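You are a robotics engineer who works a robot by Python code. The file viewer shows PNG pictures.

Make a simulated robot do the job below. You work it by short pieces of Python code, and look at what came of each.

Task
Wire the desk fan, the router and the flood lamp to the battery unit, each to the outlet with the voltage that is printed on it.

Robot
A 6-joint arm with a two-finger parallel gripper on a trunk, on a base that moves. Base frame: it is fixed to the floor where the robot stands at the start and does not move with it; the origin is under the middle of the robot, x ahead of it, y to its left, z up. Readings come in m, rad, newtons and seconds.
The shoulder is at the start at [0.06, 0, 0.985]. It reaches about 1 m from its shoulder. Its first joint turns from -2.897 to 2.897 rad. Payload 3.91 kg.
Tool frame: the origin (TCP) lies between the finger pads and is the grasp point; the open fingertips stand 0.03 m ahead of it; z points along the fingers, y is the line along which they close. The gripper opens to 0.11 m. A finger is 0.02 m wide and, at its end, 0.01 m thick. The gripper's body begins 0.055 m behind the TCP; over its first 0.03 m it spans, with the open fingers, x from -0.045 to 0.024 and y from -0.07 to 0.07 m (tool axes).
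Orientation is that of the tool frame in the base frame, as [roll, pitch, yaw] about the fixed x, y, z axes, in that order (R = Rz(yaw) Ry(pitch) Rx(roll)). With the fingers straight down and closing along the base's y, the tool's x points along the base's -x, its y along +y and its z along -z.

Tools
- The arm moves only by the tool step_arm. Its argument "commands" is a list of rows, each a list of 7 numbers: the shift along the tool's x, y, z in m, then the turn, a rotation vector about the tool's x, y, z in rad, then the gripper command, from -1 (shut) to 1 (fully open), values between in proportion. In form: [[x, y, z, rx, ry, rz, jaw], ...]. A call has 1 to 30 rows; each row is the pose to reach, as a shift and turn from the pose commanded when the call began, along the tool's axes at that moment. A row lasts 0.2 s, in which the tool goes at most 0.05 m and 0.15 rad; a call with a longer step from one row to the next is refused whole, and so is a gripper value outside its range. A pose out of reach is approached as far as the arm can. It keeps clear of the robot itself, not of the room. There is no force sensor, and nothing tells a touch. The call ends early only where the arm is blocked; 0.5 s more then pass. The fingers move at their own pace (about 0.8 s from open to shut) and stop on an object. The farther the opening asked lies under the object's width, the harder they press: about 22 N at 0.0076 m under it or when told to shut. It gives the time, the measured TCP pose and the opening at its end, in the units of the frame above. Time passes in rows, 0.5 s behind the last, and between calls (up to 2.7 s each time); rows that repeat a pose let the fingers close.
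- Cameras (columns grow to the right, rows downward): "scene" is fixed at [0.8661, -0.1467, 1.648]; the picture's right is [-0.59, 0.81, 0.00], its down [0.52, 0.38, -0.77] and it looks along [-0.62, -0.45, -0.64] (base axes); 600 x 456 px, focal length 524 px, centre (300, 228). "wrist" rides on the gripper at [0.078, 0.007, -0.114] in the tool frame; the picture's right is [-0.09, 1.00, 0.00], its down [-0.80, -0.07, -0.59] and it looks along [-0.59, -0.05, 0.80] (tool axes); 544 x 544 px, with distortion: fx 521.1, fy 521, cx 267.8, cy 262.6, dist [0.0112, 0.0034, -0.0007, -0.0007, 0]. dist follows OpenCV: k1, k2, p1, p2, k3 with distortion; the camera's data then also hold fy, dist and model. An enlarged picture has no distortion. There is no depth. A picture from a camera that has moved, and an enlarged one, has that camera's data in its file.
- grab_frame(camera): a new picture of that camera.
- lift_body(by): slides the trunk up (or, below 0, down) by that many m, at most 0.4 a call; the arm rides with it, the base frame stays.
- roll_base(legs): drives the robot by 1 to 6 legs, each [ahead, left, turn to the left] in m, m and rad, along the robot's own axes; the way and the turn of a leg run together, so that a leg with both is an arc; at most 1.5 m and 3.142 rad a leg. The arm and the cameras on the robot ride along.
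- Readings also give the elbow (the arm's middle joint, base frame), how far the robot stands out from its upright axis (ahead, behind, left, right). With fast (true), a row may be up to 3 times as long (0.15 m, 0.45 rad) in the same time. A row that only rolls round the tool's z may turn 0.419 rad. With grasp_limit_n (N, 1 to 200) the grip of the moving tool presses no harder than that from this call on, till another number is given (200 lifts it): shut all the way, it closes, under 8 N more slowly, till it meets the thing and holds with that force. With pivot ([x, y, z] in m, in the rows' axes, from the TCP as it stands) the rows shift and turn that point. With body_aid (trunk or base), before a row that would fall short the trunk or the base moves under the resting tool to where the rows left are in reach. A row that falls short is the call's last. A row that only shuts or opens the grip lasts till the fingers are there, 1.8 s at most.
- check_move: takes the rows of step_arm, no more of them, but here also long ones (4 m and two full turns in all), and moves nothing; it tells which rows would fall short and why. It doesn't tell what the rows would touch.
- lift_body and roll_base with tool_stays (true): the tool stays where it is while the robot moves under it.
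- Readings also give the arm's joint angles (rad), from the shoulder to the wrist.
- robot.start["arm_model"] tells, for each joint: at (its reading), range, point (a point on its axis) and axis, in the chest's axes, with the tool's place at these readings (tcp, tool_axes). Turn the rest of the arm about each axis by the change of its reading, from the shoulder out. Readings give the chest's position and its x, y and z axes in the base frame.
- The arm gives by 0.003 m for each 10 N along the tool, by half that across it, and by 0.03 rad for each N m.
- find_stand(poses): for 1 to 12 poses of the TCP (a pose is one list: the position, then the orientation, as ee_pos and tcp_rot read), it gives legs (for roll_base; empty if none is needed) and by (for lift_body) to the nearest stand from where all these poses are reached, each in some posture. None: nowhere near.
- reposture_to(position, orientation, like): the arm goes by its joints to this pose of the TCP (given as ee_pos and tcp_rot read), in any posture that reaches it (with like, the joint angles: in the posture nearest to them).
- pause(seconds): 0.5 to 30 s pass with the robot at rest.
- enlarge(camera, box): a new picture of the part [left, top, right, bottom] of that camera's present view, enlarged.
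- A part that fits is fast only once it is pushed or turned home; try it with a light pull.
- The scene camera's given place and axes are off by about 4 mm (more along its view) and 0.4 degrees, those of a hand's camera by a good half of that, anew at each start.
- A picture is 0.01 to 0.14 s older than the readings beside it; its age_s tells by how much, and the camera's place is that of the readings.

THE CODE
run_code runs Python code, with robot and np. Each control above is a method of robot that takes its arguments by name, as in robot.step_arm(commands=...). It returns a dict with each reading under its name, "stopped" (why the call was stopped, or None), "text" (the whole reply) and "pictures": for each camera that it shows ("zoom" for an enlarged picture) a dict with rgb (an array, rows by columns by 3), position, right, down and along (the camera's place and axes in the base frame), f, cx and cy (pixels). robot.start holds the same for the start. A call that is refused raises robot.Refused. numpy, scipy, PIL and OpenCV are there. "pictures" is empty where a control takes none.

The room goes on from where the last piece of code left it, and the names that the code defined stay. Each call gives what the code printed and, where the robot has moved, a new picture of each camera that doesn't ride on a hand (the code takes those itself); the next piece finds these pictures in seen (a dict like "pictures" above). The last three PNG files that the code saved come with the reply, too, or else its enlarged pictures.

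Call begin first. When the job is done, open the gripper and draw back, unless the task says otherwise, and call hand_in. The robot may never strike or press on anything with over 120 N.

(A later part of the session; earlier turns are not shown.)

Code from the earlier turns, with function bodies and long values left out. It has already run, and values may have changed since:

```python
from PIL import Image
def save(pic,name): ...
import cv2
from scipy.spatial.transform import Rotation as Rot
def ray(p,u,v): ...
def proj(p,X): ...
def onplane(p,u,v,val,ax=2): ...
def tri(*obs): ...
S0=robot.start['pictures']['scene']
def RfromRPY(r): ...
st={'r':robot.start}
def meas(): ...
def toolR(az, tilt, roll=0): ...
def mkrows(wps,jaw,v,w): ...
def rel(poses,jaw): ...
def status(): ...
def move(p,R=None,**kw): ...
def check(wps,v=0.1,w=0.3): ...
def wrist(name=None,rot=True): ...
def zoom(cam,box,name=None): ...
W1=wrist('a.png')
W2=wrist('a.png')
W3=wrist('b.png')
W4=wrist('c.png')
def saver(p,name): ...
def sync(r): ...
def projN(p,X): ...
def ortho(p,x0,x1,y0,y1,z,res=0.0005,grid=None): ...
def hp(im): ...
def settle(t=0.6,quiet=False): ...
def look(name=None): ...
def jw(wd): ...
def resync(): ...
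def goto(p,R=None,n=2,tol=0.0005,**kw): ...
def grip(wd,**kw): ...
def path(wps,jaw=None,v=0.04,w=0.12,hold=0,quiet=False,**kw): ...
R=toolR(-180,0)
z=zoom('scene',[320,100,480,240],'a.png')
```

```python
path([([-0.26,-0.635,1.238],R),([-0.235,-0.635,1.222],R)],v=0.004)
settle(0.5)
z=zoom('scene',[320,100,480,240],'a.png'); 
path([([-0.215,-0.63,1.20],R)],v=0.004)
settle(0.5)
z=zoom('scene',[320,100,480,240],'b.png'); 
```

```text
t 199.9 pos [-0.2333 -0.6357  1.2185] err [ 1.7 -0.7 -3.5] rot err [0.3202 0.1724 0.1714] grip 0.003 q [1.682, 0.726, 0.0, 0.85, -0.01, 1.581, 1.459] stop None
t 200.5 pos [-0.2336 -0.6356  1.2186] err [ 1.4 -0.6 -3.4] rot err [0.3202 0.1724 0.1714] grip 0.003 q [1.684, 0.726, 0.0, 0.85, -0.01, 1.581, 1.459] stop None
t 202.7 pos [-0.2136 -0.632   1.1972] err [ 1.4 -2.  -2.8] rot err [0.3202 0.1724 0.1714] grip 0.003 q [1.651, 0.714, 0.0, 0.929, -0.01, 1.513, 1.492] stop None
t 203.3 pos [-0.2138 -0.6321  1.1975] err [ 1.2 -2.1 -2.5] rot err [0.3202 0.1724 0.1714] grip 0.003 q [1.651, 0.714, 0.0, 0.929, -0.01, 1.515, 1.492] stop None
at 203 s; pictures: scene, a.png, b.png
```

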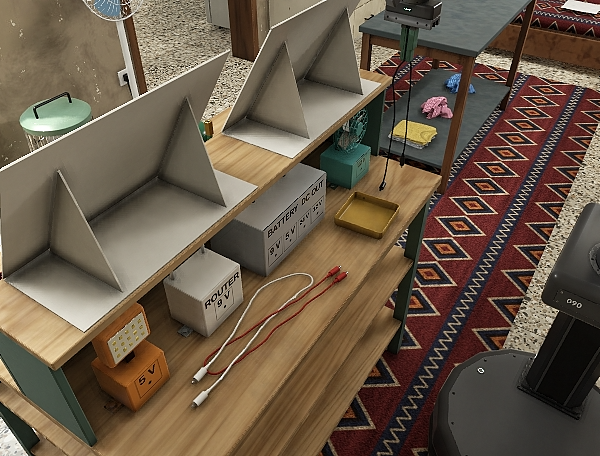

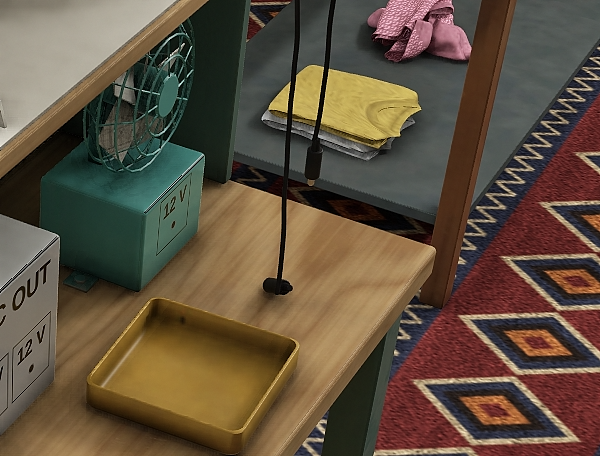

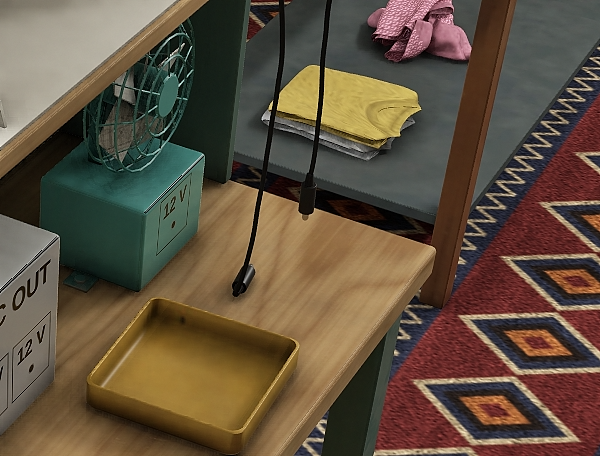

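```python
ims=[]
for i in range(6):
    settle(0.5,True)
    z=zoom('scene',[355,140,425,210]); ims.append(cv2.resize(z['rgb'],(400,304)))
Image.fromarray(np.vstack([np.hstack(ims[:3]),np.hstack(ims[3:])])).save('a.png')
```

```text
at 210 s; pictures: scene, a.png
```

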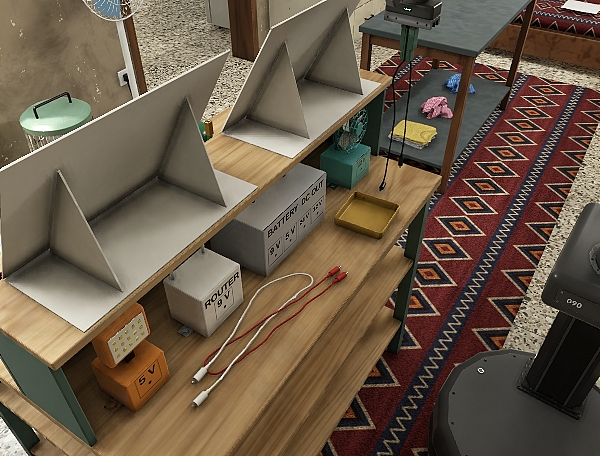

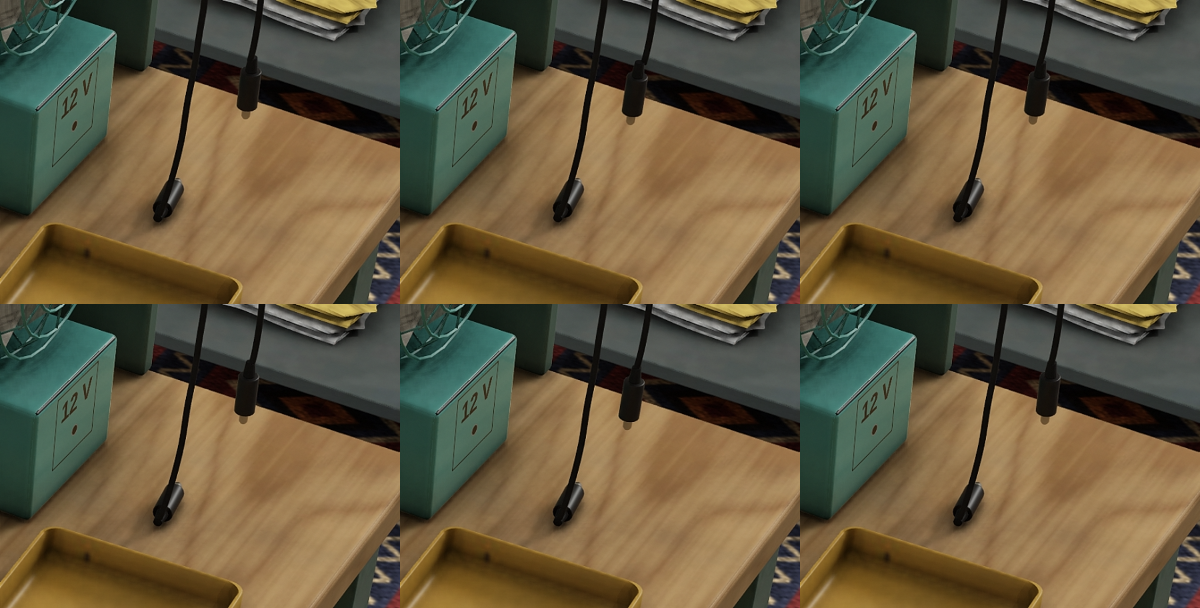

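```python
path([([-0.23,-0.60,1.18],R),([-0.23,-0.598,1.15],R)],v=0.004)
settle(0.5)
z=zoom('scene',[340,130,450,230],'a.png'); 
path([([-0.20,-0.595,1.125],R),([-0.16,-0.595,1.10],R)],v=0.004)
settle(0.5)
z=zoom('scene',[340,130,450,230],'b.png'); 
```

```text
t 216.4 pos [-0.2292 -0.6004  1.1468] err [ 0.8 -2.4 -3.2] rot err [0.3202 0.1724 0.1714] grip 0.003 q [1.682, 0.682, 0.0, 1.122, -0.01, 1.349, 1.463] stop None
t 217.0 pos [-0.2292 -0.6003  1.1472] err [ 0.8 -2.3 -2.8] rot err [0.3202 0.1724 0.1714] grip 0.003 q [1.682, 0.682, 0.0, 1.122, -0.01, 1.351, 1.463] stop None
t 221.9 pos [-0.1582 -0.5969  1.0977] err [ 1.8 -1.9 -2.3] rot err [0.3202 0.1724 0.1714] grip 0.003 q [1.557, 0.7, 0.0, 1.248, -0.01, 1.21, 1.588] stop None
t 222.5 pos [-0.1586 -0.597   1.0979] err [ 1.4 -2.  -2.1] rot err [0.3202 0.1724 0.1714] grip 0.003 q [1.559, 0.7, 0.0, 1.248, -0.009, 1.21, 1.588] stop None
at 223 s; pictures: scene, a.png, b.png
```

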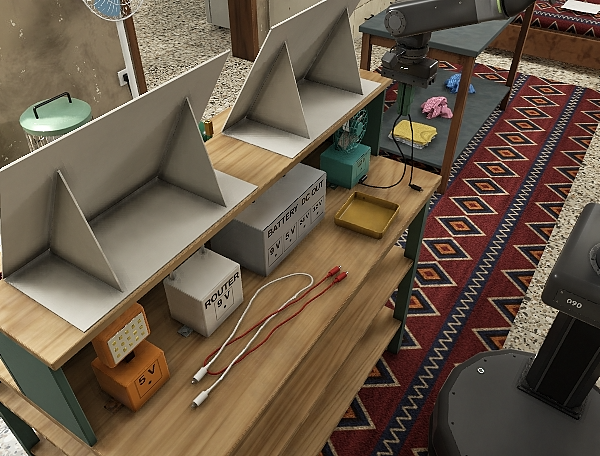

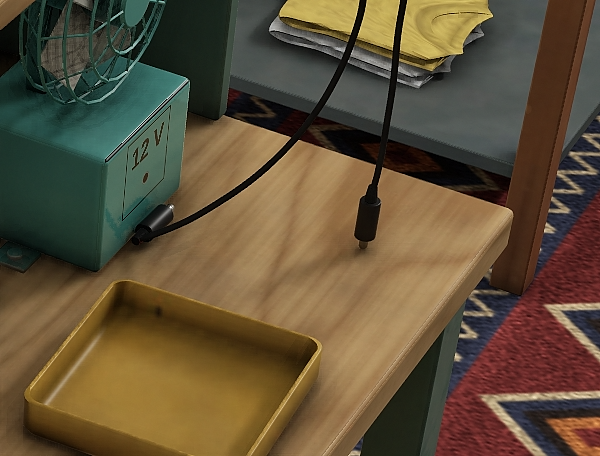

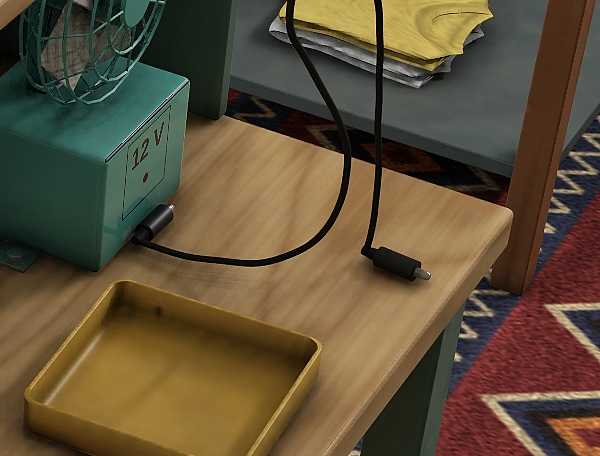

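```python
path([([-0.10,-0.605,1.075],R),([-0.04,-0.61,1.03],R)],v=0.006)
settle(0.5)
z=zoom('scene',[310,130,450,260],'a.png'); 
path([([0.01,-0.60,0.96],R),([0.04,-0.60,0.88],R)],v=0.006)
settle(0.5)
z=zoom('scene',[310,130,450,260],'b.png'); 
B=look('c.png')
```

```text
t 227.8 pos [-0.0368 -0.6114  1.0267] err [ 3.2 -1.4 -3.3] rot err [0.3202 0.1724 0.1714] grip 0.003 q [1.351, 0.819, 0.0, 1.262, -0.005, 1.079, 1.796] stop None
t 228.3 pos [-0.0367 -0.6115  1.0268] err [ 3.3 -1.5 -3.2] rot err [0.3202 0.1724 0.1714] grip 0.003 q [1.351, 0.819, 0.0, 1.26, -0.005, 1.079, 1.796] stop None
t 235.2 pos [ 0.0415 -0.6018  0.8779] err [ 1.5 -1.8 -2.1] rot err [0.3202 0.1724 0.1714] grip 0.003 q [1.215, 1.066, 0.0, 1.29, -0.003, 0.801, 1.93] stop None
t 235.7 pos [ 0.0415 -0.6018  0.878 ] err [ 1.5 -1.8 -2. ] rot err [0.3202 0.1724 0.1714] grip 0.003 q [1.215, 1.066, 0.0, 1.29, -0.003, 0.801, 1.93] stop None
t 236.3 pos [ 0.0415 -0.6018  0.8779] err [ 1.5 -1.8 -2.1] rot err [0.3202 0.1724 0.1714] grip 0.003 q [1.215, 1.066, 0.0, 1.29, -0.003, 0.801, 1.93] stop None
at 236 s; pictures: scene, a.png, b.png, c.png
```

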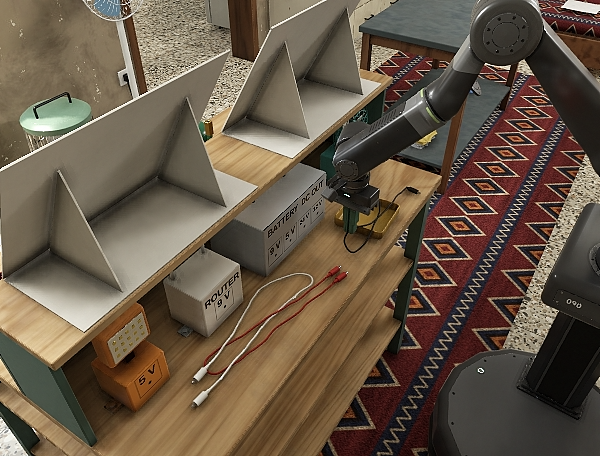

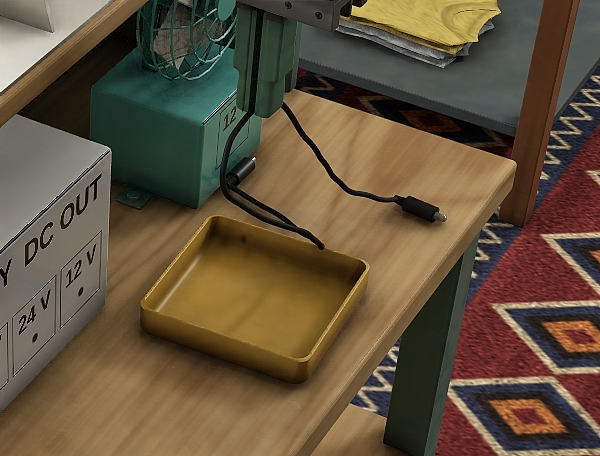

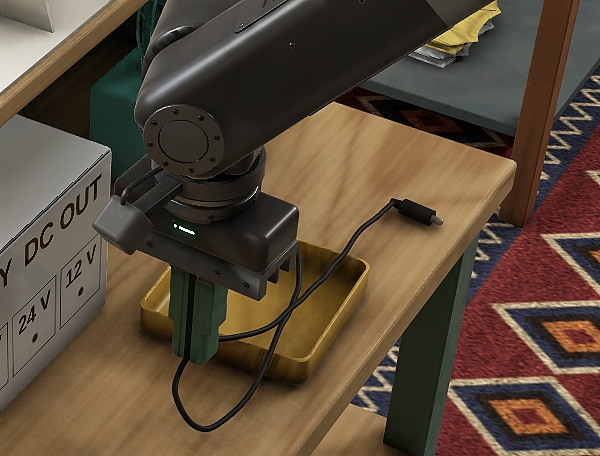

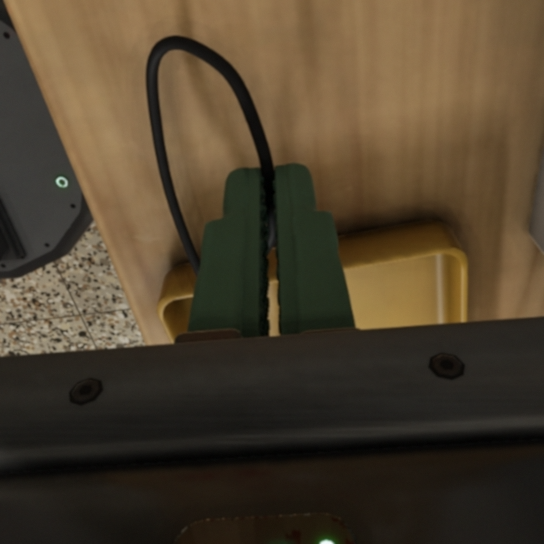

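```python
path([([0.05,-0.605,0.85],R)],v=0.006)
grip(0.03)
path([([0.05,-0.60,0.95],R)],v=0.015)
path([([-0.05,-0.55,1.0],toolR(-130,0)),([-0.17,-0.55,1.02],toolR(-86,0))],jaw=1.0)
B1=look('a.png')
```

```text
t 237.8 pos [ 0.0511 -0.6052  0.847 ] err [ 1.1 -0.2 -3. ] rot err [0.3776 0.1723 0.114 ] grip 0.003 q [1.201, 1.133, 0.0, 1.255, -0.003, 0.771, 1.946] stop None
t 238.7 pos [ 0.0513 -0.6054  0.8471] err [ 1.3 -0.4 -2.9] rot err [0.2631 0.0576 0.1145] grip 0.0299 q [1.201, 1.133, 0.0, 1.255, -0.003, 0.77, 1.944] stop None
t 240.6 pos [ 0.0515 -0.6018  0.9456] err [ 1.5 -1.8 -4.4] rot err [0.2631 0.0576 0.1145] grip 0.0299 q [1.196, 0.949, 0.0, 1.279, -0.002, 0.929, 1.948] stop None
t 244.0 pos [-0.1692 -0.5502  1.0167] err [ 0.8 -0.2 -3.3] rot err [ 0.1248 -0.1401  0.0795] grip 0.11 q [1.581, 0.728, 0.0, 1.475, -0.003, 0.953, -0.079] stop None
t 244.6 pos [-0.1689 -0.5504  1.0166] err [ 1.1 -0.4 -3.4] rot err [ 0.1167 -0.0259  0.0223] grip 0.11 q [1.581, 0.728, 0.0, 1.475, -0.005, 0.951, -0.075] stop None
at 245 s; pictures: scene, a.png
```

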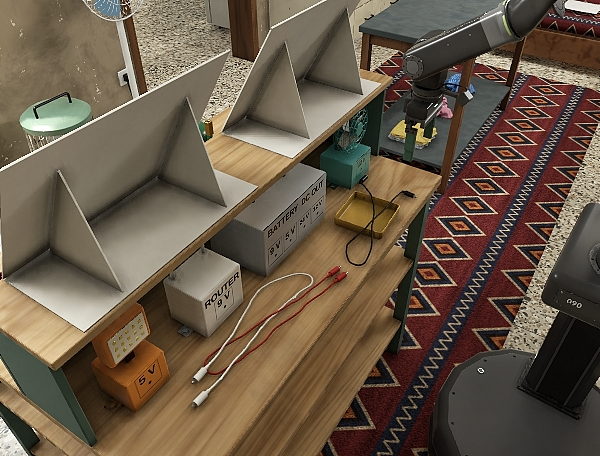

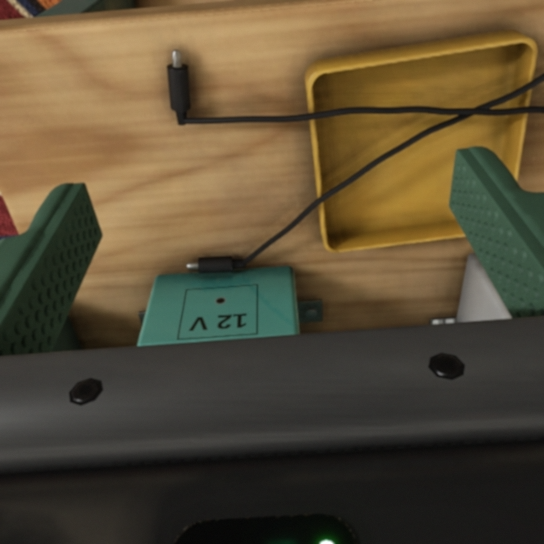

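```python
path([([-0.05,-0.45,1.1],toolR(-86,10))])
r=robot.roll_base(legs=[[0.25,0.06,0]]); sync(r)
r=robot.lift_body(by=-0.2,tool_stays=True); sync(r)
```

```text
t 246.0 pos [-0.0489 -0.4517  1.0957] err [ 1.1 -1.7 -4.3] rot err [ 0.2982  0.2807 -0.0799] grip 0.11 q [1.272, 0.36, 0.0, 1.812, -0.065, 0.82, 0.274] stop None
time: 247.9
ee_pos: [0.1987, -0.3945, 1.0949]
tcp_rot: [-3.141, 0.168, 1.638]
grip_width: 0.11
joint angles: [1.285, 0.321, 0.0, 1.84, -0.052, 0.815, 0.253]
elbow: [0.1843, -0.0777, 1.5375]
trunk travel left (down, up): [-0.527, 0.013]
robot x, y, heading: [0.096, 0.0083, -0.002]
stands out: [0.28, 0.28, 0.28, 0.436]
chest position: [0.0965, 0.004, 1.1117]
chest axes: [[1.0, 0.003, 0.0009], [-0.003, 1.0, 0.0013], [-0.0009, -0.0013, 1.0]]
time: 251.4
ee_pos: [0.1996, -0.3944, 1.0953]
tcp_rot: [-3.141, 0.168, 1.638]
grip_width: 0.11
joint angles: [1.285, 0.119, 0.0, 1.456, -0.038, 1.403, 0.225]
elbow: [0.1562, 0.0064, 1.3476]
trunk travel left (down, up): [-0.327, 0.213]
robot x, y, heading: [0.0962, 0.0084, -0.002]
stands out: [0.28, 0.28, 0.28, 0.435]
chest position: [0.0968, 0.0045, 0.9142]
chest axes: [[1.0, 0.003, 0.0004], [-0.003, 1.0, 0.0008], [-0.0004, -0.0008, 1.0]]
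at 251 s; pictures: scene
```

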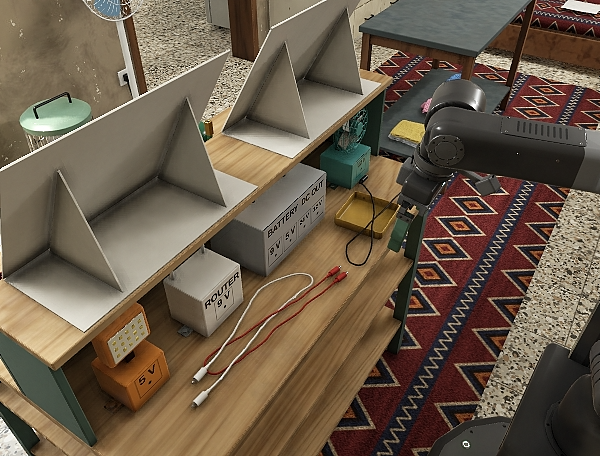

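```python
sock={}
sock['b9']=tri((W1,267,207),(W3,380,185))[0]
sock['b5']=tri((W1,205,211),(W3,312,191))[0]
sock['b24']=tri((W1,143,215),(W3,245,196))[0]
sock['b12']=tri((W3,179,201),(S0,190+307/2.4,130+199/2.4))[0]
sock['fan']=tri((W2,206,208),(B1,220,300),(S0,300+238/3.26*1-0,60+355/3.26))[0]
sock['fan']=tri((W2,206,208),(S0,190+411/2.4,130+93/2.4))[0]
sock['rout']=tri((W4,141,222),(S0,80+311/2.16,230+166/2.16))[0]
sock['lamp']=tri((W4,363,204),(S0,80+150/2.16,230+330/2.16))[0]
for k,v in sock.items(): print(k,v)
goto([0.15,-0.61,0.90],toolR(-86,25),n=0)
C=look('a.png')
zoom('wrist',[190,130,350,290],'b.png');
```

```text
b9 [ 0.201  -0.6917  0.8433]
b5 [ 0.1418 -0.6955  0.8435]
b24 [ 0.0829 -0.6962  0.8458]
b12 [ 0.0216 -0.7096  0.8397]
fan [-0.2065 -0.7226  0.8424]
rout [ 0.3804 -0.6946  0.8363]
lamp [ 0.592  -0.6797  0.8361]
t 254.0 pos [ 0.1522 -0.6075  0.9016] err [2.2 2.5 1.6] rot err [0.074  0.0361 0.0653] grip 0.11 q [1.471, 0.642, 0.0, 1.374, -0.021, 0.689, 0.044] stop None
t 254.6 pos [ 0.1523 -0.6077  0.9012] err [2.3 2.3 1.2] rot err [0.074  0.0361 0.0653] grip 0.11 q [1.471, 0.642, 0.0, 1.374, -0.021, 0.689, 0.044] stop None
at 255 s; pictures: scene, a.png, b.png
```

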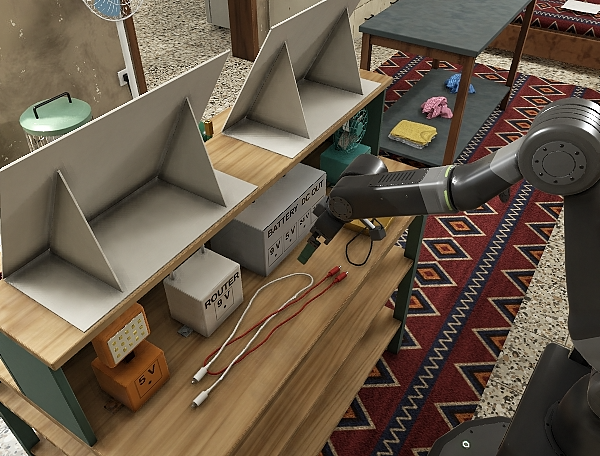

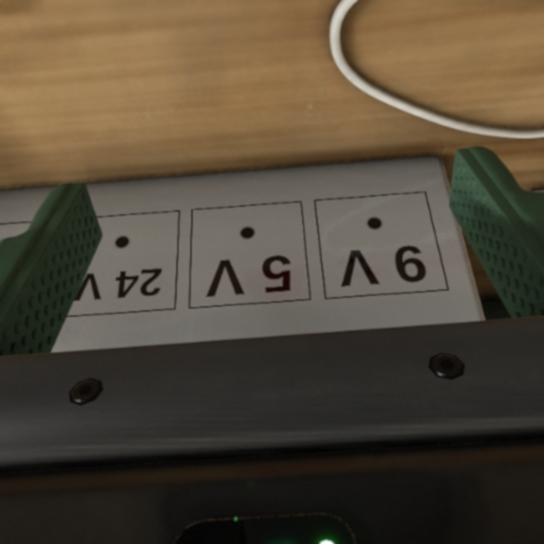

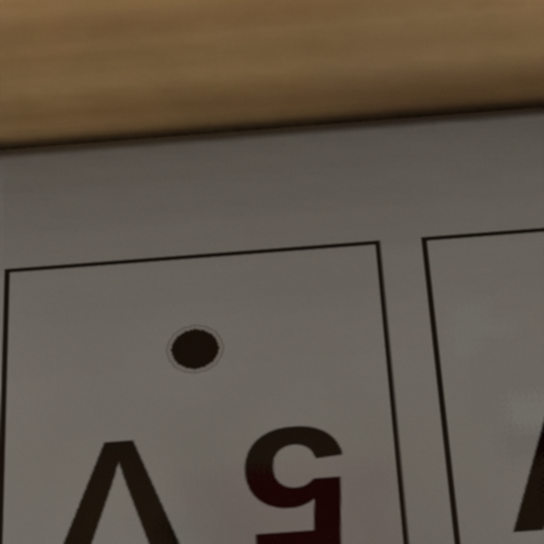

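```python
camT=np.array([0.078,0.007,-0.114])
def aim(target,R,dist,ang=31):
    a=np.radians(ang); d=R@np.array([-np.sin(a),0,np.cos(a)])
    return np.array(target)-dist*d-R@np.array([0.078,0,-0.114])
views=[C]
spec=[(-86,38,0,0.30),(-115,25,0,0.30),(-86,8,0,0.33),(-55,25,0,0.30),(-86,25,22,0.29),(-86,25,-22,0.29),(-125,15,0,0.34),(-50,35,10,0.36),(-86,30,0,0.26)]
for az,t,ro,d in spec:
    Rv=toolR(az,t,ro); print(aim(sock['b5'],Rv,d))
```

```text
[ 0.1315 -0.5474  0.9092]
[ 0.1967 -0.5778  0.9409]
[ 0.1338 -0.5812  0.998 ]
[ 0.0674 -0.5891  0.9409]
[ 0.099  -0.5766  0.9287]
[ 0.1677 -0.5718  0.9287]
[ 0.222  -0.581   0.9898]
[ 0.0005 -0.5535  0.9398]
[ 0.1347 -0.5929  0.9099]
at 255 s; pictures: none, as the robot has not moved
```

```python
def blob(p,uv,rad=14):
    g=p['rgb'].astype(np.float32).mean(-1); u,v=uv
    H,Wd=g.shape
    if not(rad<u<Wd-rad and rad<v<H-rad): return None
    for it in range(2):
        u0,v0=int(round(u)),int(round(v))
        w=g[v0-rad:v0+rad+1,u0-rad:u0+rad+1]
        if w.shape!=(2*rad+1,2*rad+1): return None
        bg=np.percentile(w,70); lo=np.percentile(w,1)
        if lo>0.6*bg: return None
        m=(w<(bg+lo)/2).astype(np.uint8)
        n,lab,stats,cen=cv2.connectedComponentsWithStats(m)
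        if n<2: return None
        dd=[np.hypot(*(cen[i]-rad)) if stats[i,4]>12 else 1e9 for i in range(1,n)]
        i=1+int(np.argmin(dd))
        if min(dd)>rad*0.75: return None
        mm=cv2.dilate((lab==i).astype(np.uint8),np.ones((3,3)),iterations=1+rad//20)
        wt=np.clip((bg*0.92-w)/(bg*0.92-lo*1.15),0,1)*mm
        yy,xx=np.mgrid[-rad:rad+1,-rad:rad+1]
        u=u0+(wt*xx).sum()/wt.sum(); v=v0+(wt*yy).sum()/wt.sum()
    x,y,ww,hh,a=stats[i]
    if x==0 or y==0 or x+ww>=2*rad+1 or y+hh>=2*rad+1 or a<0.6*ww*hh: return None
    return np.array([u,v,ww,hh])
for az,t,ro,d in spec:
    Rv=toolR(az,t,ro); goto(aim(sock['b5'],Rv,d),Rv,n=0)
    settle(0.6,True); p=wrist(); p['tcp']=meas(); views.append(p)
tiles=[]
for p in views:
    im=p['rgb'].copy()
    for k in ['b9','b5','b24','b12','rout']:
        b=blob(p,proj(p,sock[k]))
        if b is not None: cv2.circle(im,(int(b[0]),int(b[1])),12,(255,0,0),1)
    tiles.append(cv2.resize(im[:360],(408,270)))
tiles+= [tiles[0]*0]*2
Image.fromarray(np.vstack([np.hstack(tiles[i:i+3]) for i in range(0,12,3)])).save('a.png')
```

```text
t 255.5 pos [ 0.1291 -0.5471  0.9095] err [-2.3739  0.3001  0.2688] rot err [-0.1408 -0.2628  0.2773] grip 0.11 q [1.508, 0.48, 0.0, 1.695, 0.021, 0.3, -0.024] stop None
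t 257.5 pos [ 0.1964 -0.5773  0.9397] err [-0.3005  0.4867 -1.2354] rot err [ 0.0224  0.1381 -0.204 ] grip 0.11 q [1.304, 0.571, 0.0, 1.438, -0.387, 0.831, 0.93] stop None
t 259.5 pos [ 0.1344 -0.5811  0.9972] err [ 0.5645  0.0724 -0.7555] rot err [-0.0352  0.2019 -0.2355] grip 0.11 q [1.499, 0.6, 0.0, 1.096, -0.003, 1.302, 0.009] stop None
t 261.7 pos [ 0.067  -0.5891  0.9407] err [-0.3538  0.0031 -0.2354] rot err [0.0802 0.0187 0.1483] grip 0.11 q [1.723, 0.62, 0.0, 1.218, 0.353, 1.007, -0.908] stop None
t 263.8 pos [ 0.0987 -0.5764  0.9296] err [-0.3392  0.2073  0.9418] rot err [-0.2445  0.066  -0.2848] grip 0.11 q [1.724, 0.592, 0.0, 1.306, 0.552, 0.932, -0.394] stop None
t 266.3 pos [ 0.1698 -0.5724  0.9299] err [ 2.1423 -0.591   1.2418] rot err [ 0.4344  0.0658 -0.129 ] grip 0.11 q [1.314, 0.569, 0.0, 1.559, -0.66, 0.738, 0.541] stop None
t 268.7 pos [ 0.22   -0.5802  0.9872] err [-1.972   0.804  -2.5886] rot err [ 0.182  -0.0195  0.1523] grip 0.11 q [1.285, 0.597, 0.0, 1.185, -0.22, 1.204, 0.96] stop None
t 272.1 pos [-0.0027 -0.5523  0.9391] err [-3.2233  1.1782 -0.7277] rot err [-0.393   0.1055  0.0243] grip 0.11 q [1.967, 0.651, 0.0, 1.182, 0.661, 1.215, -1.25] stop None
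t 274.3 pos [ 0.1362 -0.5948  0.91  ] err [ 1.5471 -1.9382  0.144 ] rot err [0.2608 0.0479 0.0628] grip 0.11 q [1.499, 0.588, 0.0, 1.461, -0.003, 0.572, 0.005] stop None
at 275 s; pictures: scene, a.png
```

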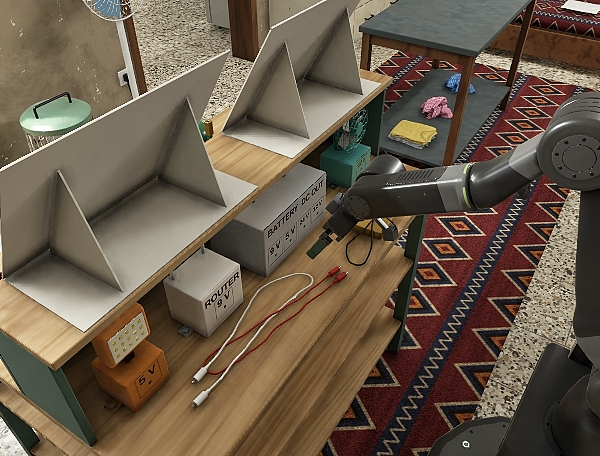

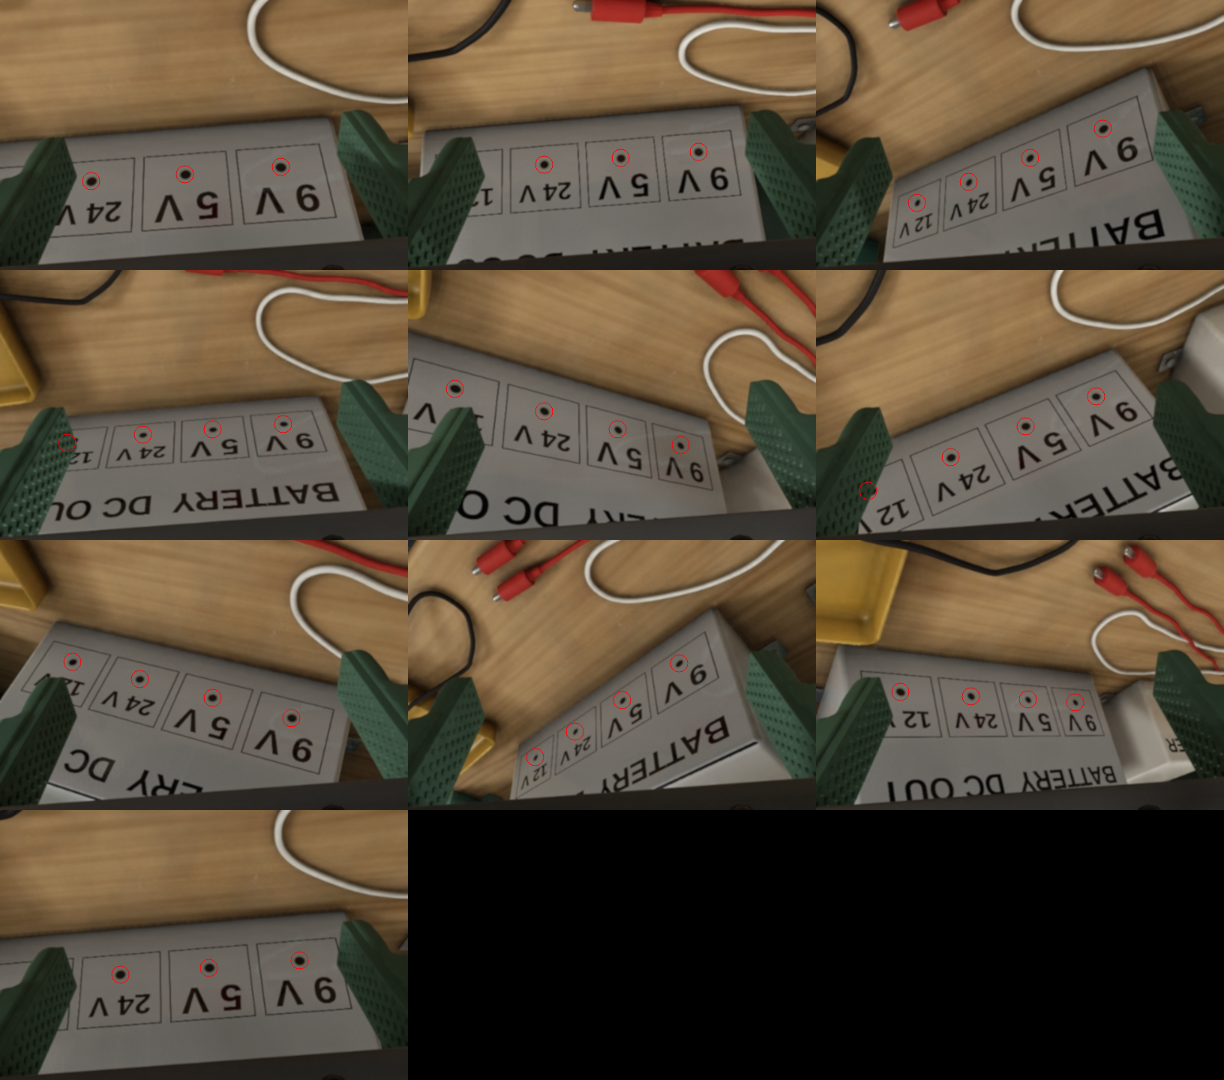

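```python
from scipy.optimize import least_squares
keys=['b9','b5','b24','b12']
obs=[]
for i,p in enumerate(views):
    for k in keys:
        if k=='b12' and i in (0,1,3,5,9): continue
        b=blob(p,proj(p,sock[k]))
        if b is not None: obs.append((i,k,b[:2]))
def camR(p): return np.column_stack([p['right'],p['down'],p['along']])
def corr(p,c):
    q=dict(p); Rc=camR(p); 
    U,_,Vt=np.linalg.svd(Rc); Rc=U@Vt
    q['position']=np.array(p['position'])+Rc@c[:3]; R2=Rc@Rot.from_rotvec(c[3:6]).as_matrix()
    q['right'],q['down'],q['along']=R2.T
    return q
def res(x,fix=False):
    c=x[:6]*(0 if fix else 1); P=x[6:].reshape(-1,3); out=[]
    for i,k,uv in obs: out+=list(proj(corr(views[i],c),P[keys.index(k)])-uv)
    return np.r_[out,x[:3]/0.003,x[3:6]/0.005]
x0=np.r_[np.zeros(6),np.concatenate([sock[k] for k in keys])]
for fix in (True,False):
    s=least_squares(res,x0,args=(fix,),x_scale=0.001)
    print('rms',np.sqrt(np.mean(s.fun[:-6]**2)),'c',s.x[:3]*1000,np.degrees(s.x[3:6])); print(s.x[6:].reshape(-1,3))
print(np.sqrt(np.diag(np.linalg.inv(s.jac.T@s.jac)))*1000)
for (i,k,uv),r_ in zip(obs,s.fun[:-6].reshape(-1,2)): print(i,k,r_.round(1),end='; ')
print()
for p in views[:3]:
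    pt,Rt=p['tcp']; print(Rt.T@(p['position']-pt),(Rt.T@camR(p)).T.round(4).tolist())
```

```text
rms 1.1468041543594745 c [0. 0. 0.] [0. 0. 0.]
[[ 0.2025 -0.6946  0.8404]
 [ 0.1431 -0.6983  0.8408]
 [ 0.0836 -0.7018  0.8412]
 [ 0.0237 -0.7056  0.8414]]
rms 0.8752460443913344 c [-2.8126 -0.9741 -5.1723] [-0.1648  0.1355 -0.0293]
[[ 0.2016 -0.6944  0.8396]
 [ 0.1411 -0.6981  0.8401]
 [ 0.0805 -0.7015  0.8407]
 [ 0.0198 -0.7053  0.8412]]
[0.9492 0.9039 2.2425 2.3526 2.7421 4.5996 0.6262 0.5289 0.6529 0.4462 0.5108 0.6046 0.6539 0.536  0.6349 0.9859 0.6665 0.7624]
0 b9 [-0.8  1.5]; 0 b5 [-0.4  1.2]; 0 b24 [-0.1  0.8]; 1 b9 [-0.1  0.3]; 1 b5 [-0.3  0.3]; 1 b24 [-0.4  0.3]; 2 b9 [ 1.  -1.8]; 2 b5 [ 0.8 -1.8]; 2 b24 [ 0.5 -1.8]; 2 b12 [ 0.5 -1.5]; 3 b9 [0.6 1.8]; 3 b5 [0.4 1.6]; 3 b24 [0.2 1.4]; 4 b9 [0.5 0.2]; 4 b5 [0.5 0.2]; 4 b24 [0.4 0.3]; 4 b12 [-0.2  0.5]; 5 b9 [0.3 0.8]; 5 b5 [-0.1  1. ]; 5 b24 [-0.5  1.2]; 6 b9 [-1.3 -0.9]; 6 b5 [-0.7 -0.9]; 6 b24 [-0.2 -0.9]; 6 b12 [ 0.1 -0.8]; 7 b9 [-0.7  0.3]; 7 b5 [-0.7  0.1]; 7 b24 [-0.7 -0.1]; 7 b12 [-0.8  0.1]; 8 b9 [0.6 0.2]; 8 b5 [0.5 0.4]; 8 b24 [0.4 0.8]; 8 b12 [-0.1  1.4]; 9 b9 [ 0.1 -2.2]; 9 b5 [ 0.2 -1.8]; 9 b24 [ 0.4 -1.5]; 
[ 0.0775  0.0057 -0.1128] [[-0.0845, 0.9964, -0.002], [-0.8015, -0.0692, -0.5939], [-0.5919, -0.0487, 0.8045]]
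[ 0.0782  0.0068 -0.1121] [[-0.0884, 0.9961, -0.0001], [-0.8005, -0.071, -0.5951], [-0.5927, -0.0525, 0.8037]]
[ 0.0759  0.0061 -0.1118] [[-0.089, 0.996, 0.0035], [-0.7997, -0.0694, -0.5962], [-0.5937, -0.0558, 0.8028]]
at 275 s; pictures: none, as the robot has not moved
```

```python
g=robot.grab_frame(camera='wrist'); print(g['text']); print({k:v for k,v in g['pictures']['wrist'].items() if k!='rgb'}); print(st['r']['text'])
Ms=[];ts=[]
for p in views:
    pt,Rt=p['tcp']; ts.append(Rt.T@(p['position']-pt)); Ms.append(Rt.T@camR(p))
tm=np.mean(ts,0); Mm=Rot.from_matrix(np.array(Ms)).mean().as_matrix()
print(tm,np.std(ts,0)); print(np.degrees([Rot.from_matrix(Mm.T@M).as_rotvec() for M in Ms]).std(0))
def viaTCP(p,wt=1.0):
    pt,Rt=p['tcp']; q=dict(p); 
    q['position']=(1-wt)*np.array(p['position'])+wt*(pt+Rt@tm)
    R1=Rot.from_matrix(camR(p)); R2=Rot.from_matrix(Rt@Mm)
    q['right'],q['down'],q['along']=(R1*Rot.from_rotvec(wt*(R1.inv()*R2).as_rotvec())).as_matrix().T
    return q
v0=views
for wt in (0,0.5,1):
    views=[viaTCP(p,wt) for p in v0]
    s=least_squares(res,x0,x_scale=0.001)
    print(wt,'rms',np.sqrt(np.mean(s.fun[:-6]**2)),'c',s.x[:3]*1000,np.degrees(s.x[3:6])); print(s.x[6:].reshape(-1,3))
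views=v0
```

```text
taken
{'position': array([ 0.1326, -0.4721,  0.9702]), 'right': array([ 0.9989, -0.0053,  0.0474]), 'down': array([-0.0455, -0.4046,  0.9134]), 'along': array([ 0.0143, -0.9145, -0.4044]), 'f': 521.1, 'cx': 267.8, 'cy': 262.6, 'fy': 521.0, 'dist': array([ 0.0112,  0.0034, -0.0007, -0.0007,  0.    ]), 'model': 'radial', 'age_s': 0.034}
time: 274.9
ee_pos: [0.1357, -0.5946, 0.9101]
tcp_rot: [3.14, 0.52, 1.642]
grip_width: 0.11
joint angles: [1.501, 0.588, 0.0, 1.461, 0.0, 0.572, 0.0]
elbow: [0.1734, -0.1908, 1.3012]
trunk travel left (down, up): [-0.327, 0.213]
robot x, y, heading: [0.0962, 0.0084, -0.002]
stands out: [0.28, 0.28, 0.28, 0.628]
chest position: [0.0966, 0.004, 0.9139]
chest axes: [[1.0, 0.0031, 0.0005], [-0.0031, 1.0, 0.0017], [-0.0005, -0.0017, 1.0]]
[ 0.0775  0.0064 -0.1125] [0.001  0.0006 0.0007]
[0.0828 0.1129 0.0752]
0 rms 0.875246051537226 c [-2.8126 -0.9741 -5.1723] [-0.1648  0.1355 -0.0293]
[[ 0.2016 -0.6944  0.8396]
 [ 0.1411 -0.6981  0.8401]
 [ 0.0805 -0.7015  0.8407]
 [ 0.0198 -0.7053  0.8412]]
0.5 rms 0.7436221372461611 c [-1.35   -0.7939 -3.8038] [-0.0455  0.1137 -0.0436]
[[ 0.2029 -0.6947  0.8391]
 [ 0.1425 -0.6983  0.8396]
 [ 0.0821 -0.7017  0.8402]
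 [ 0.0219 -0.7057  0.8405]]
1 rms 0.95161389696722 c [ 0.1816 -0.5805 -3.0737] [ 0.0687  0.0769 -0.0567]
[[ 0.2043 -0.695   0.8386]
 [ 0.144  -0.6985  0.8391]
 [ 0.0836 -0.7019  0.8397]
 [ 0.0237 -0.706   0.8398]]
at 275 s; pictures: none, as the robot has not moved
```

```python
views=[viaTCP(p,0.5) for p in v0]
s=least_squares(res,x0,x_scale=0.001); CC=s.x[:6].copy()
for k,P in zip(keys,s.x[6:].reshape(-1,3)): sock[k]=P
def fix(p):
    q=corr(viaTCP(p,0.5),CC); q['raw']=p; return q
def look(name=None,t=0.6):
    settle(t); p=wrist(name); p['tcp']=meas(); return fix(p)
def zoomc(P,box,name=None):
    # enlarged picture carrying the corrected camera pose of P
    z=zoom('wrist',box,name); raw=P['raw']
    D=camR(P)@np.linalg.inv(camR(raw)); q=dict(z)
    q['position']=P['position']; q['right'],q['down'],q['along']=(D@camR(z)).T; q['tcp']=P['tcp']; q['rawz']=z
    return q
def zoomat(P,X,half=60,name=None):
    u,v=proj(P,X); return zoomc(P,[u-half,v-half,u+half,v+half],name)
tgt=np.array([0.135,-0.577,0.806])
Rv=toolR(-86,-12); goto(aim(tgt,Rv,0.23,25),Rv,n=0)
D1=look('a.png'); Z1=zoomat(D1,tgt,90,'b.png')
print({k:v for k,v in Z1['rawz'].items() if k!='rgb'}); print({k:v for k,v in D1['raw'].items() if k!='rgb'})
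```

```text
t 276.8 pos [ 0.1361 -0.5762  0.9021] err [ 1.0404  1.6528 -0.2792] rot err [-0.1493  0.1356 -0.2334] grip 0.11 q [1.497, 0.824, 0.0, 1.0, -0.002, 1.524, 0.01] stop None
t 277.4 pos [ 0.136  -0.5764  0.9019] err [ 0.9404  1.4528 -0.4792] rot err [-0.2636  0.1279 -0.2335] grip 0.11 q [1.497, 0.824, 0.0, 1.0, -0.002, 1.522, 0.01] stop None
{'position': array([ 0.1391, -0.524 ,  1.0299]), 'right': array([ 0.9996, -0.0199, -0.0207]), 'down': array([-0.0094, -0.9085,  0.4179]), 'along': array([-0.0271, -0.4175, -0.9083]), 'f': 1575.4, 'cx': 256.0, 'cy': 578.5, 'age_s': 0.027}
{'position': array([ 0.1391, -0.524 ,  1.0299]), 'right': array([ 0.9996, -0.0199, -0.0207]), 'down': array([-0.0094, -0.9085,  0.4179]), 'along': array([-0.0271, -0.4175, -0.9083]), 'f': 521.1, 'cx': 267.8, 'cy': 262.6, 'fy': 521.0, 'dist': array([ 0.0112,  0.0034, -0.0007, -0.0007,  0.    ]), 'model': 'radial', 'age_s': 0.027, 'tcp': (array([ 0.136 , -0.5764,  0.9019]), array([[-0.0638,  0.9978, -0.0159],
       [ 0.977 ,  0.0657,  0.203 ],
       [ 0.2036, -0.0025, -0.9791]]))}
at 277 s; pictures: scene, a.png, b.png
```

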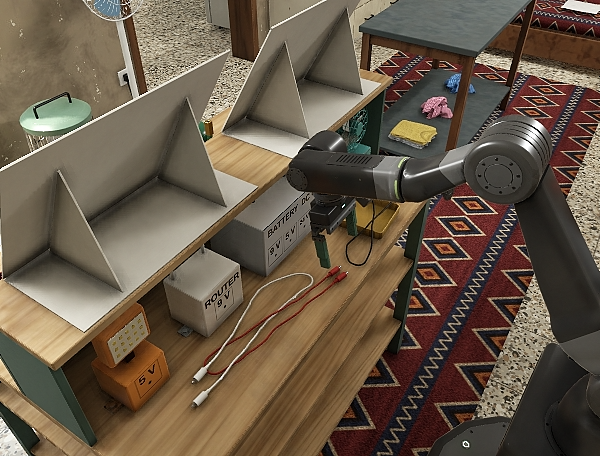

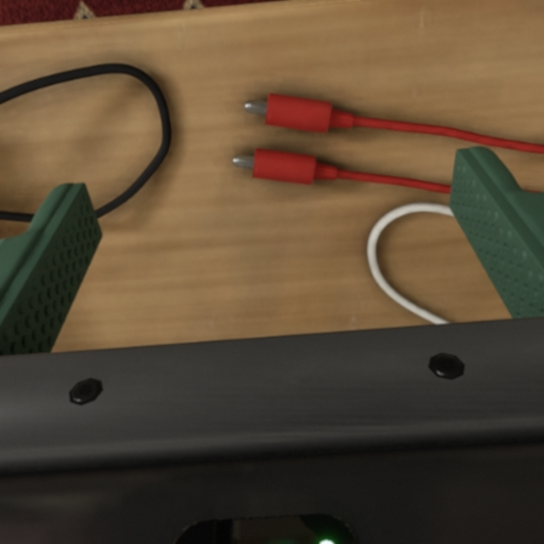

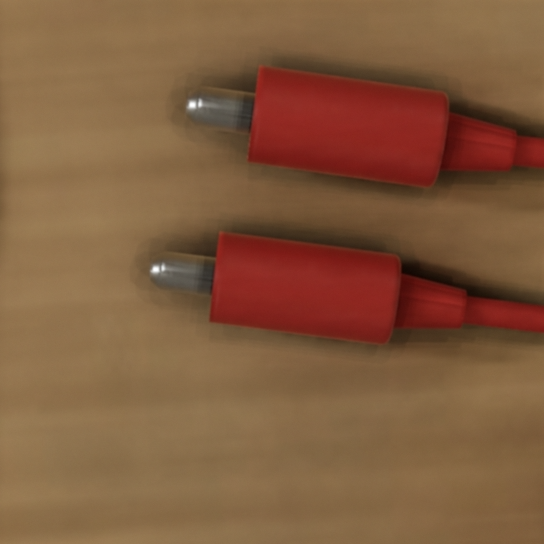

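```python
Rv=toolR(-130,10); goto(aim(tgt,Rv,0.23,25),Rv,n=0)
D2=look(); Z2=zoomat(D2,tgt,90,'a.png')
Rv=toolR(-45,10); goto(aim(tgt,Rv,0.23,25),Rv,n=0)
D3=look(); Z3=zoomat(D3,tgt,90,'b.png')
def sweep(Ps,box,zs):
    best=[]
    for i in range(len(Ps)):
        for j in range(i):
            cs=[np.corrcoef(hp(ortho(Ps[i],*box,z)).ravel(),hp(ortho(Ps[j],*box,z)).ravel())[0,1] for z in zs]
            best.append((i,j,round(zs[int(np.argmax(cs))],4),round(max(cs),2)))
    print(best)
sweep([D1,D2,D3],(0.105,0.16,-0.635,-0.603),np.arange(0.794,0.806,0.00025))
sweep([Z1,Z2,Z3],(0.115,0.16,-0.6,-0.555),np.arange(0.798,0.815,0.00025))
Image.fromarray(np.hstack([ortho(Z,0.10,0.175,-0.615,-0.54,0.806,res=0.0002,grid=0.01) for Z in (Z1,Z2,Z3)])).save('c.png')
```

```text
t 279.6 pos [ 0.158  -0.5504  0.8957] err [ 0.3021 -0.4503  0.0186] rot err [ 0.1328 -0.0675  0.128 ] grip 0.11 q [1.408, 0.637, 0.0, 1.381, -0.154, 1.018, 0.935] stop None
t 280.2 pos [ 0.1576 -0.5504  0.8953] err [-0.0979 -0.4503 -0.3814] rot err [ 0.1328 -0.0674  0.2425] grip 0.11 q [1.408, 0.637, 0.0, 1.381, -0.154, 1.016, 0.934] stop None
t 283.3 pos [ 0.1095 -0.5511  0.8965] err [-0.5309  0.9309  0.8186] rot err [ 0.2052 -0.1612  0.321 ] grip 0.11 q [1.59, 0.646, 0.0, 1.302, 0.143, 1.079, -0.866] stop None
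t 283.9 pos [ 0.1095 -0.5513  0.8963] err [-0.5309  0.7309  0.6186] rot err [ 0.2865 -0.0003  0.0242] grip 0.11 q [1.59, 0.646, 0.0, 1.302, 0.141, 1.077, -0.862] stop None
[(1, 0, np.float64(0.7942), np.float64(0.88)), (2, 0, np.float64(0.7982), np.float64(0.91)), (2, 1, np.float64(0.8055), np.float64(0.75))]
[(1, 0, np.float64(0.8022), np.float64(0.59)), (2, 0, np.float64(0.8), np.float64(0.68)), (2, 1, np.float64(0.8052), np.float64(0.65))]
at 284 s; pictures: scene, a.png, b.png, c.png
```

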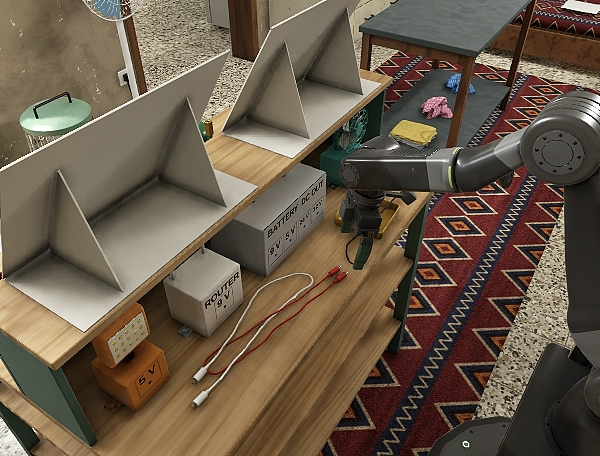

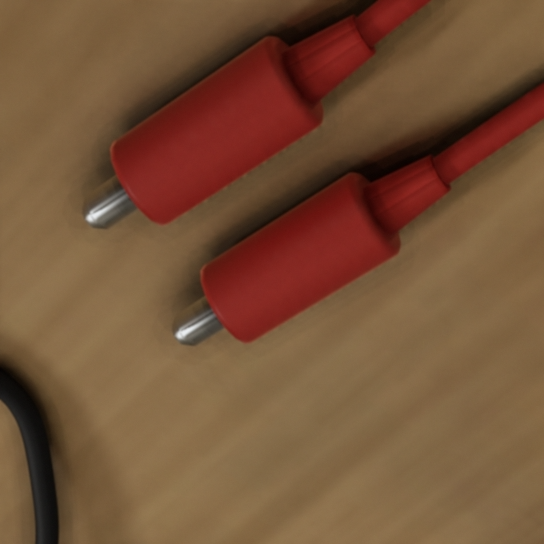

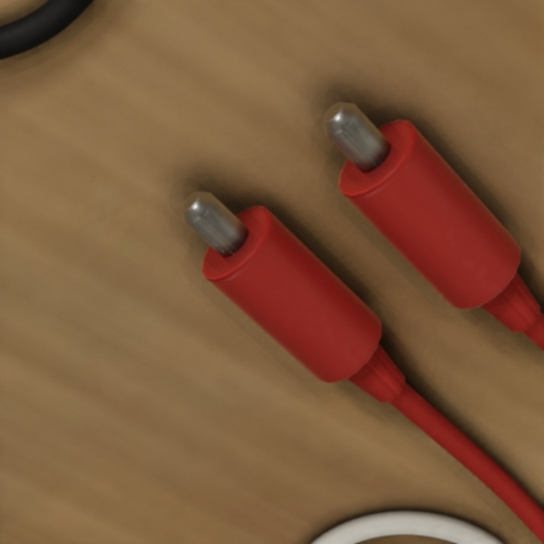

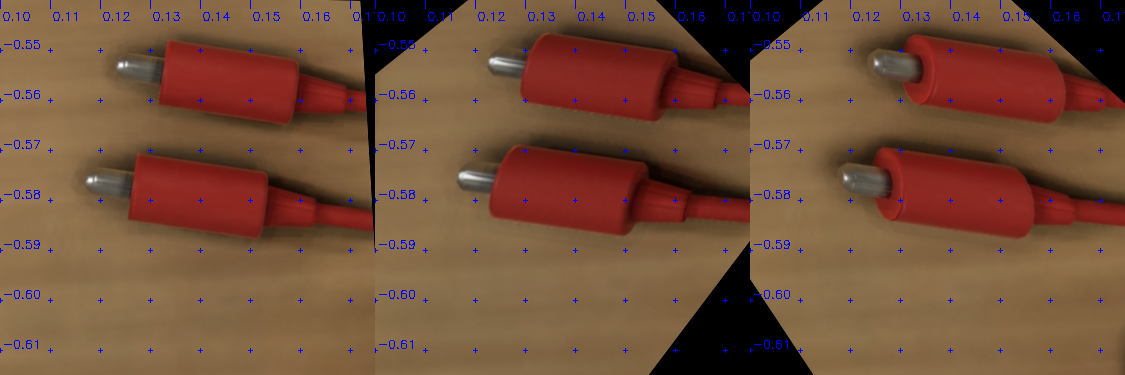

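```python
ZT=0.7995; TH=25
def fdir(az): a=np.radians(az); return np.array([np.cos(a),np.sin(a),0])
def grasp_pose(sh,az,back=0.0265,th=TH):
    t=np.radians(th)
    p=np.array([sh[0],sh[1],ZT+0.03*np.cos(t)+0.01*np.sin(t)+0.0005])-back*fdir(az)
    return p,toolR(az,th)
sh=np.array([0.1265,-0.5772]); az=172.3
pg,Rg=grasp_pose(sh,az); print(pg)
resync()
path([([0.14,-0.56,0.93],toolR(-110,15)),(pg+[0,0,0.07],Rg)],jaw=jw(0.017))
goto(pg+[0,0,0.025],Rg,v=0.015)
E=look('a.png'); ZE=zoomat(E,[sh[0]+0.01,sh[1],0.8055],80,'b.png')
Image.fromarray(ortho(ZE,0.10,0.175,-0.615,-0.54,0.8055,res=0.0002,grid=0.01)).save('c.png')
```

```text
[ 0.1528 -0.5808  0.8314]
t 288.7 pos [ 0.1526 -0.5814  0.9006] err [-0.1611 -0.6494 -0.8154] rot err [-0.334   0.084   0.0675] grip 0.0173 q [1.339, 0.799, 0.0, 1.168, -0.419, 1.353, 2.072] stop None
t 290.8 pos [ 0.1537 -0.5808  0.8573] err [ 0.9389 -0.0494  0.8846] rot err [-0.0176  0.0988 -0.0778] grip 0.0173 q [1.339, 0.855, 0.0, 1.206, -0.428, 1.272, 2.108] stop None
t 291.4 pos [ 0.1537 -0.5808  0.8574] err [ 0.9389 -0.0494  0.9846] rot err [-0.0176  0.0988 -0.0778] grip 0.0173 q [1.339, 0.855, 0.0, 1.206, -0.428, 1.272, 2.108] stop None
at 291 s; pictures: scene, a.png, b.png, c.png
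```

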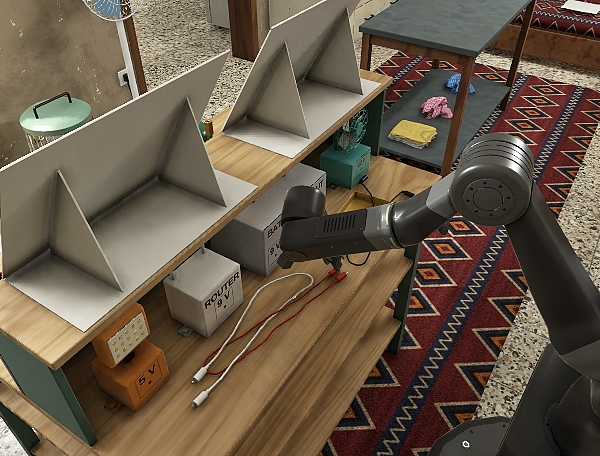

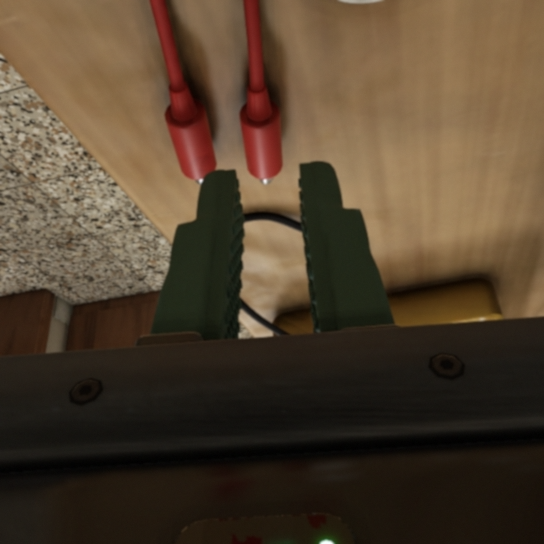

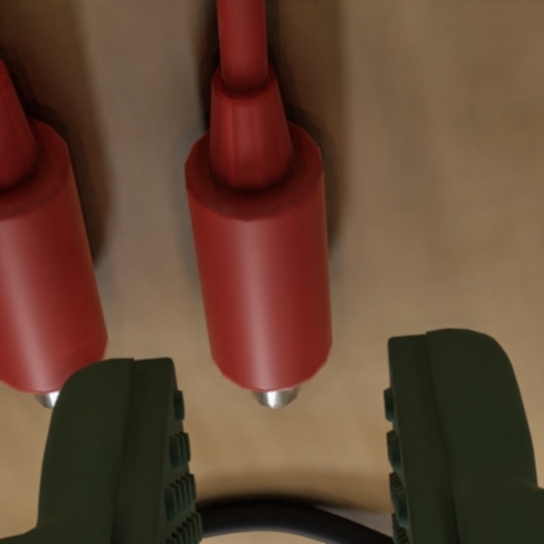

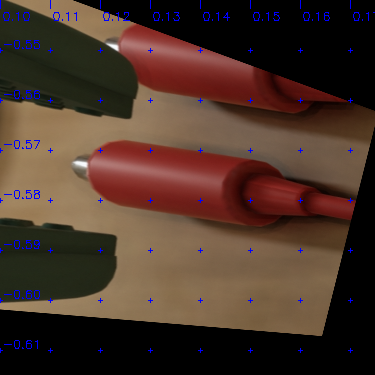

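```python
pt,Rt=E['tcp']
for y in (-0.0087,0,0.0087):
    print(y,proj(ZE,pt+Rt@np.array([0.01,y,0.03])),proj(ZE['rawz'],pt+Rt@np.array([0.01,y,0.03])))
PROF=[(0.0095,0.0008),(0.0085,0.002),(0.007,0.0025),(0,0.0025),(0,0.006),(-0.027,0.006),(-0.027,0.0035),(-0.037,0.0027)]
def circ(c,a,r,n=40):
    a=np.array(a)/np.linalg.norm(a); e1=np.cross(a,[0,0,1.]); e1/=np.linalg.norm(e1); e2=np.cross(a,e1)
    t=np.linspace(0,2*np.pi,n)[:,None]; return c+r*(np.cos(t)*e1+np.sin(t)*e2)
def drawplug(P,sh3,a,im=None,col=(0,255,0)):
    im=P['rgb'].copy() if im is None else im
    for s_,r_ in PROF:
        uv=projN(P,circ(np.array(sh3)+s_*np.array(a),a,r_)); cv2.polylines(im,[np.round(uv*16).astype(np.int32)],False,col,1,cv2.LINE_AA,4)
    return im
Image.fromarray(np.hstack([drawplug(Z,[0.1265,-0.5772,0.8055],fdir(172.3)) for Z in (Z1,Z3,ZE)])).save('a.png')
```

```text
-0.0087 [184.9476 351.6974] [163.3402 336.1457]
0 [281.6214 343.9884] [262.4    328.0466]
0.0087 [378.8182 336.2377] [362.0167 319.9019]
at 291 s; pictures: a.png
```

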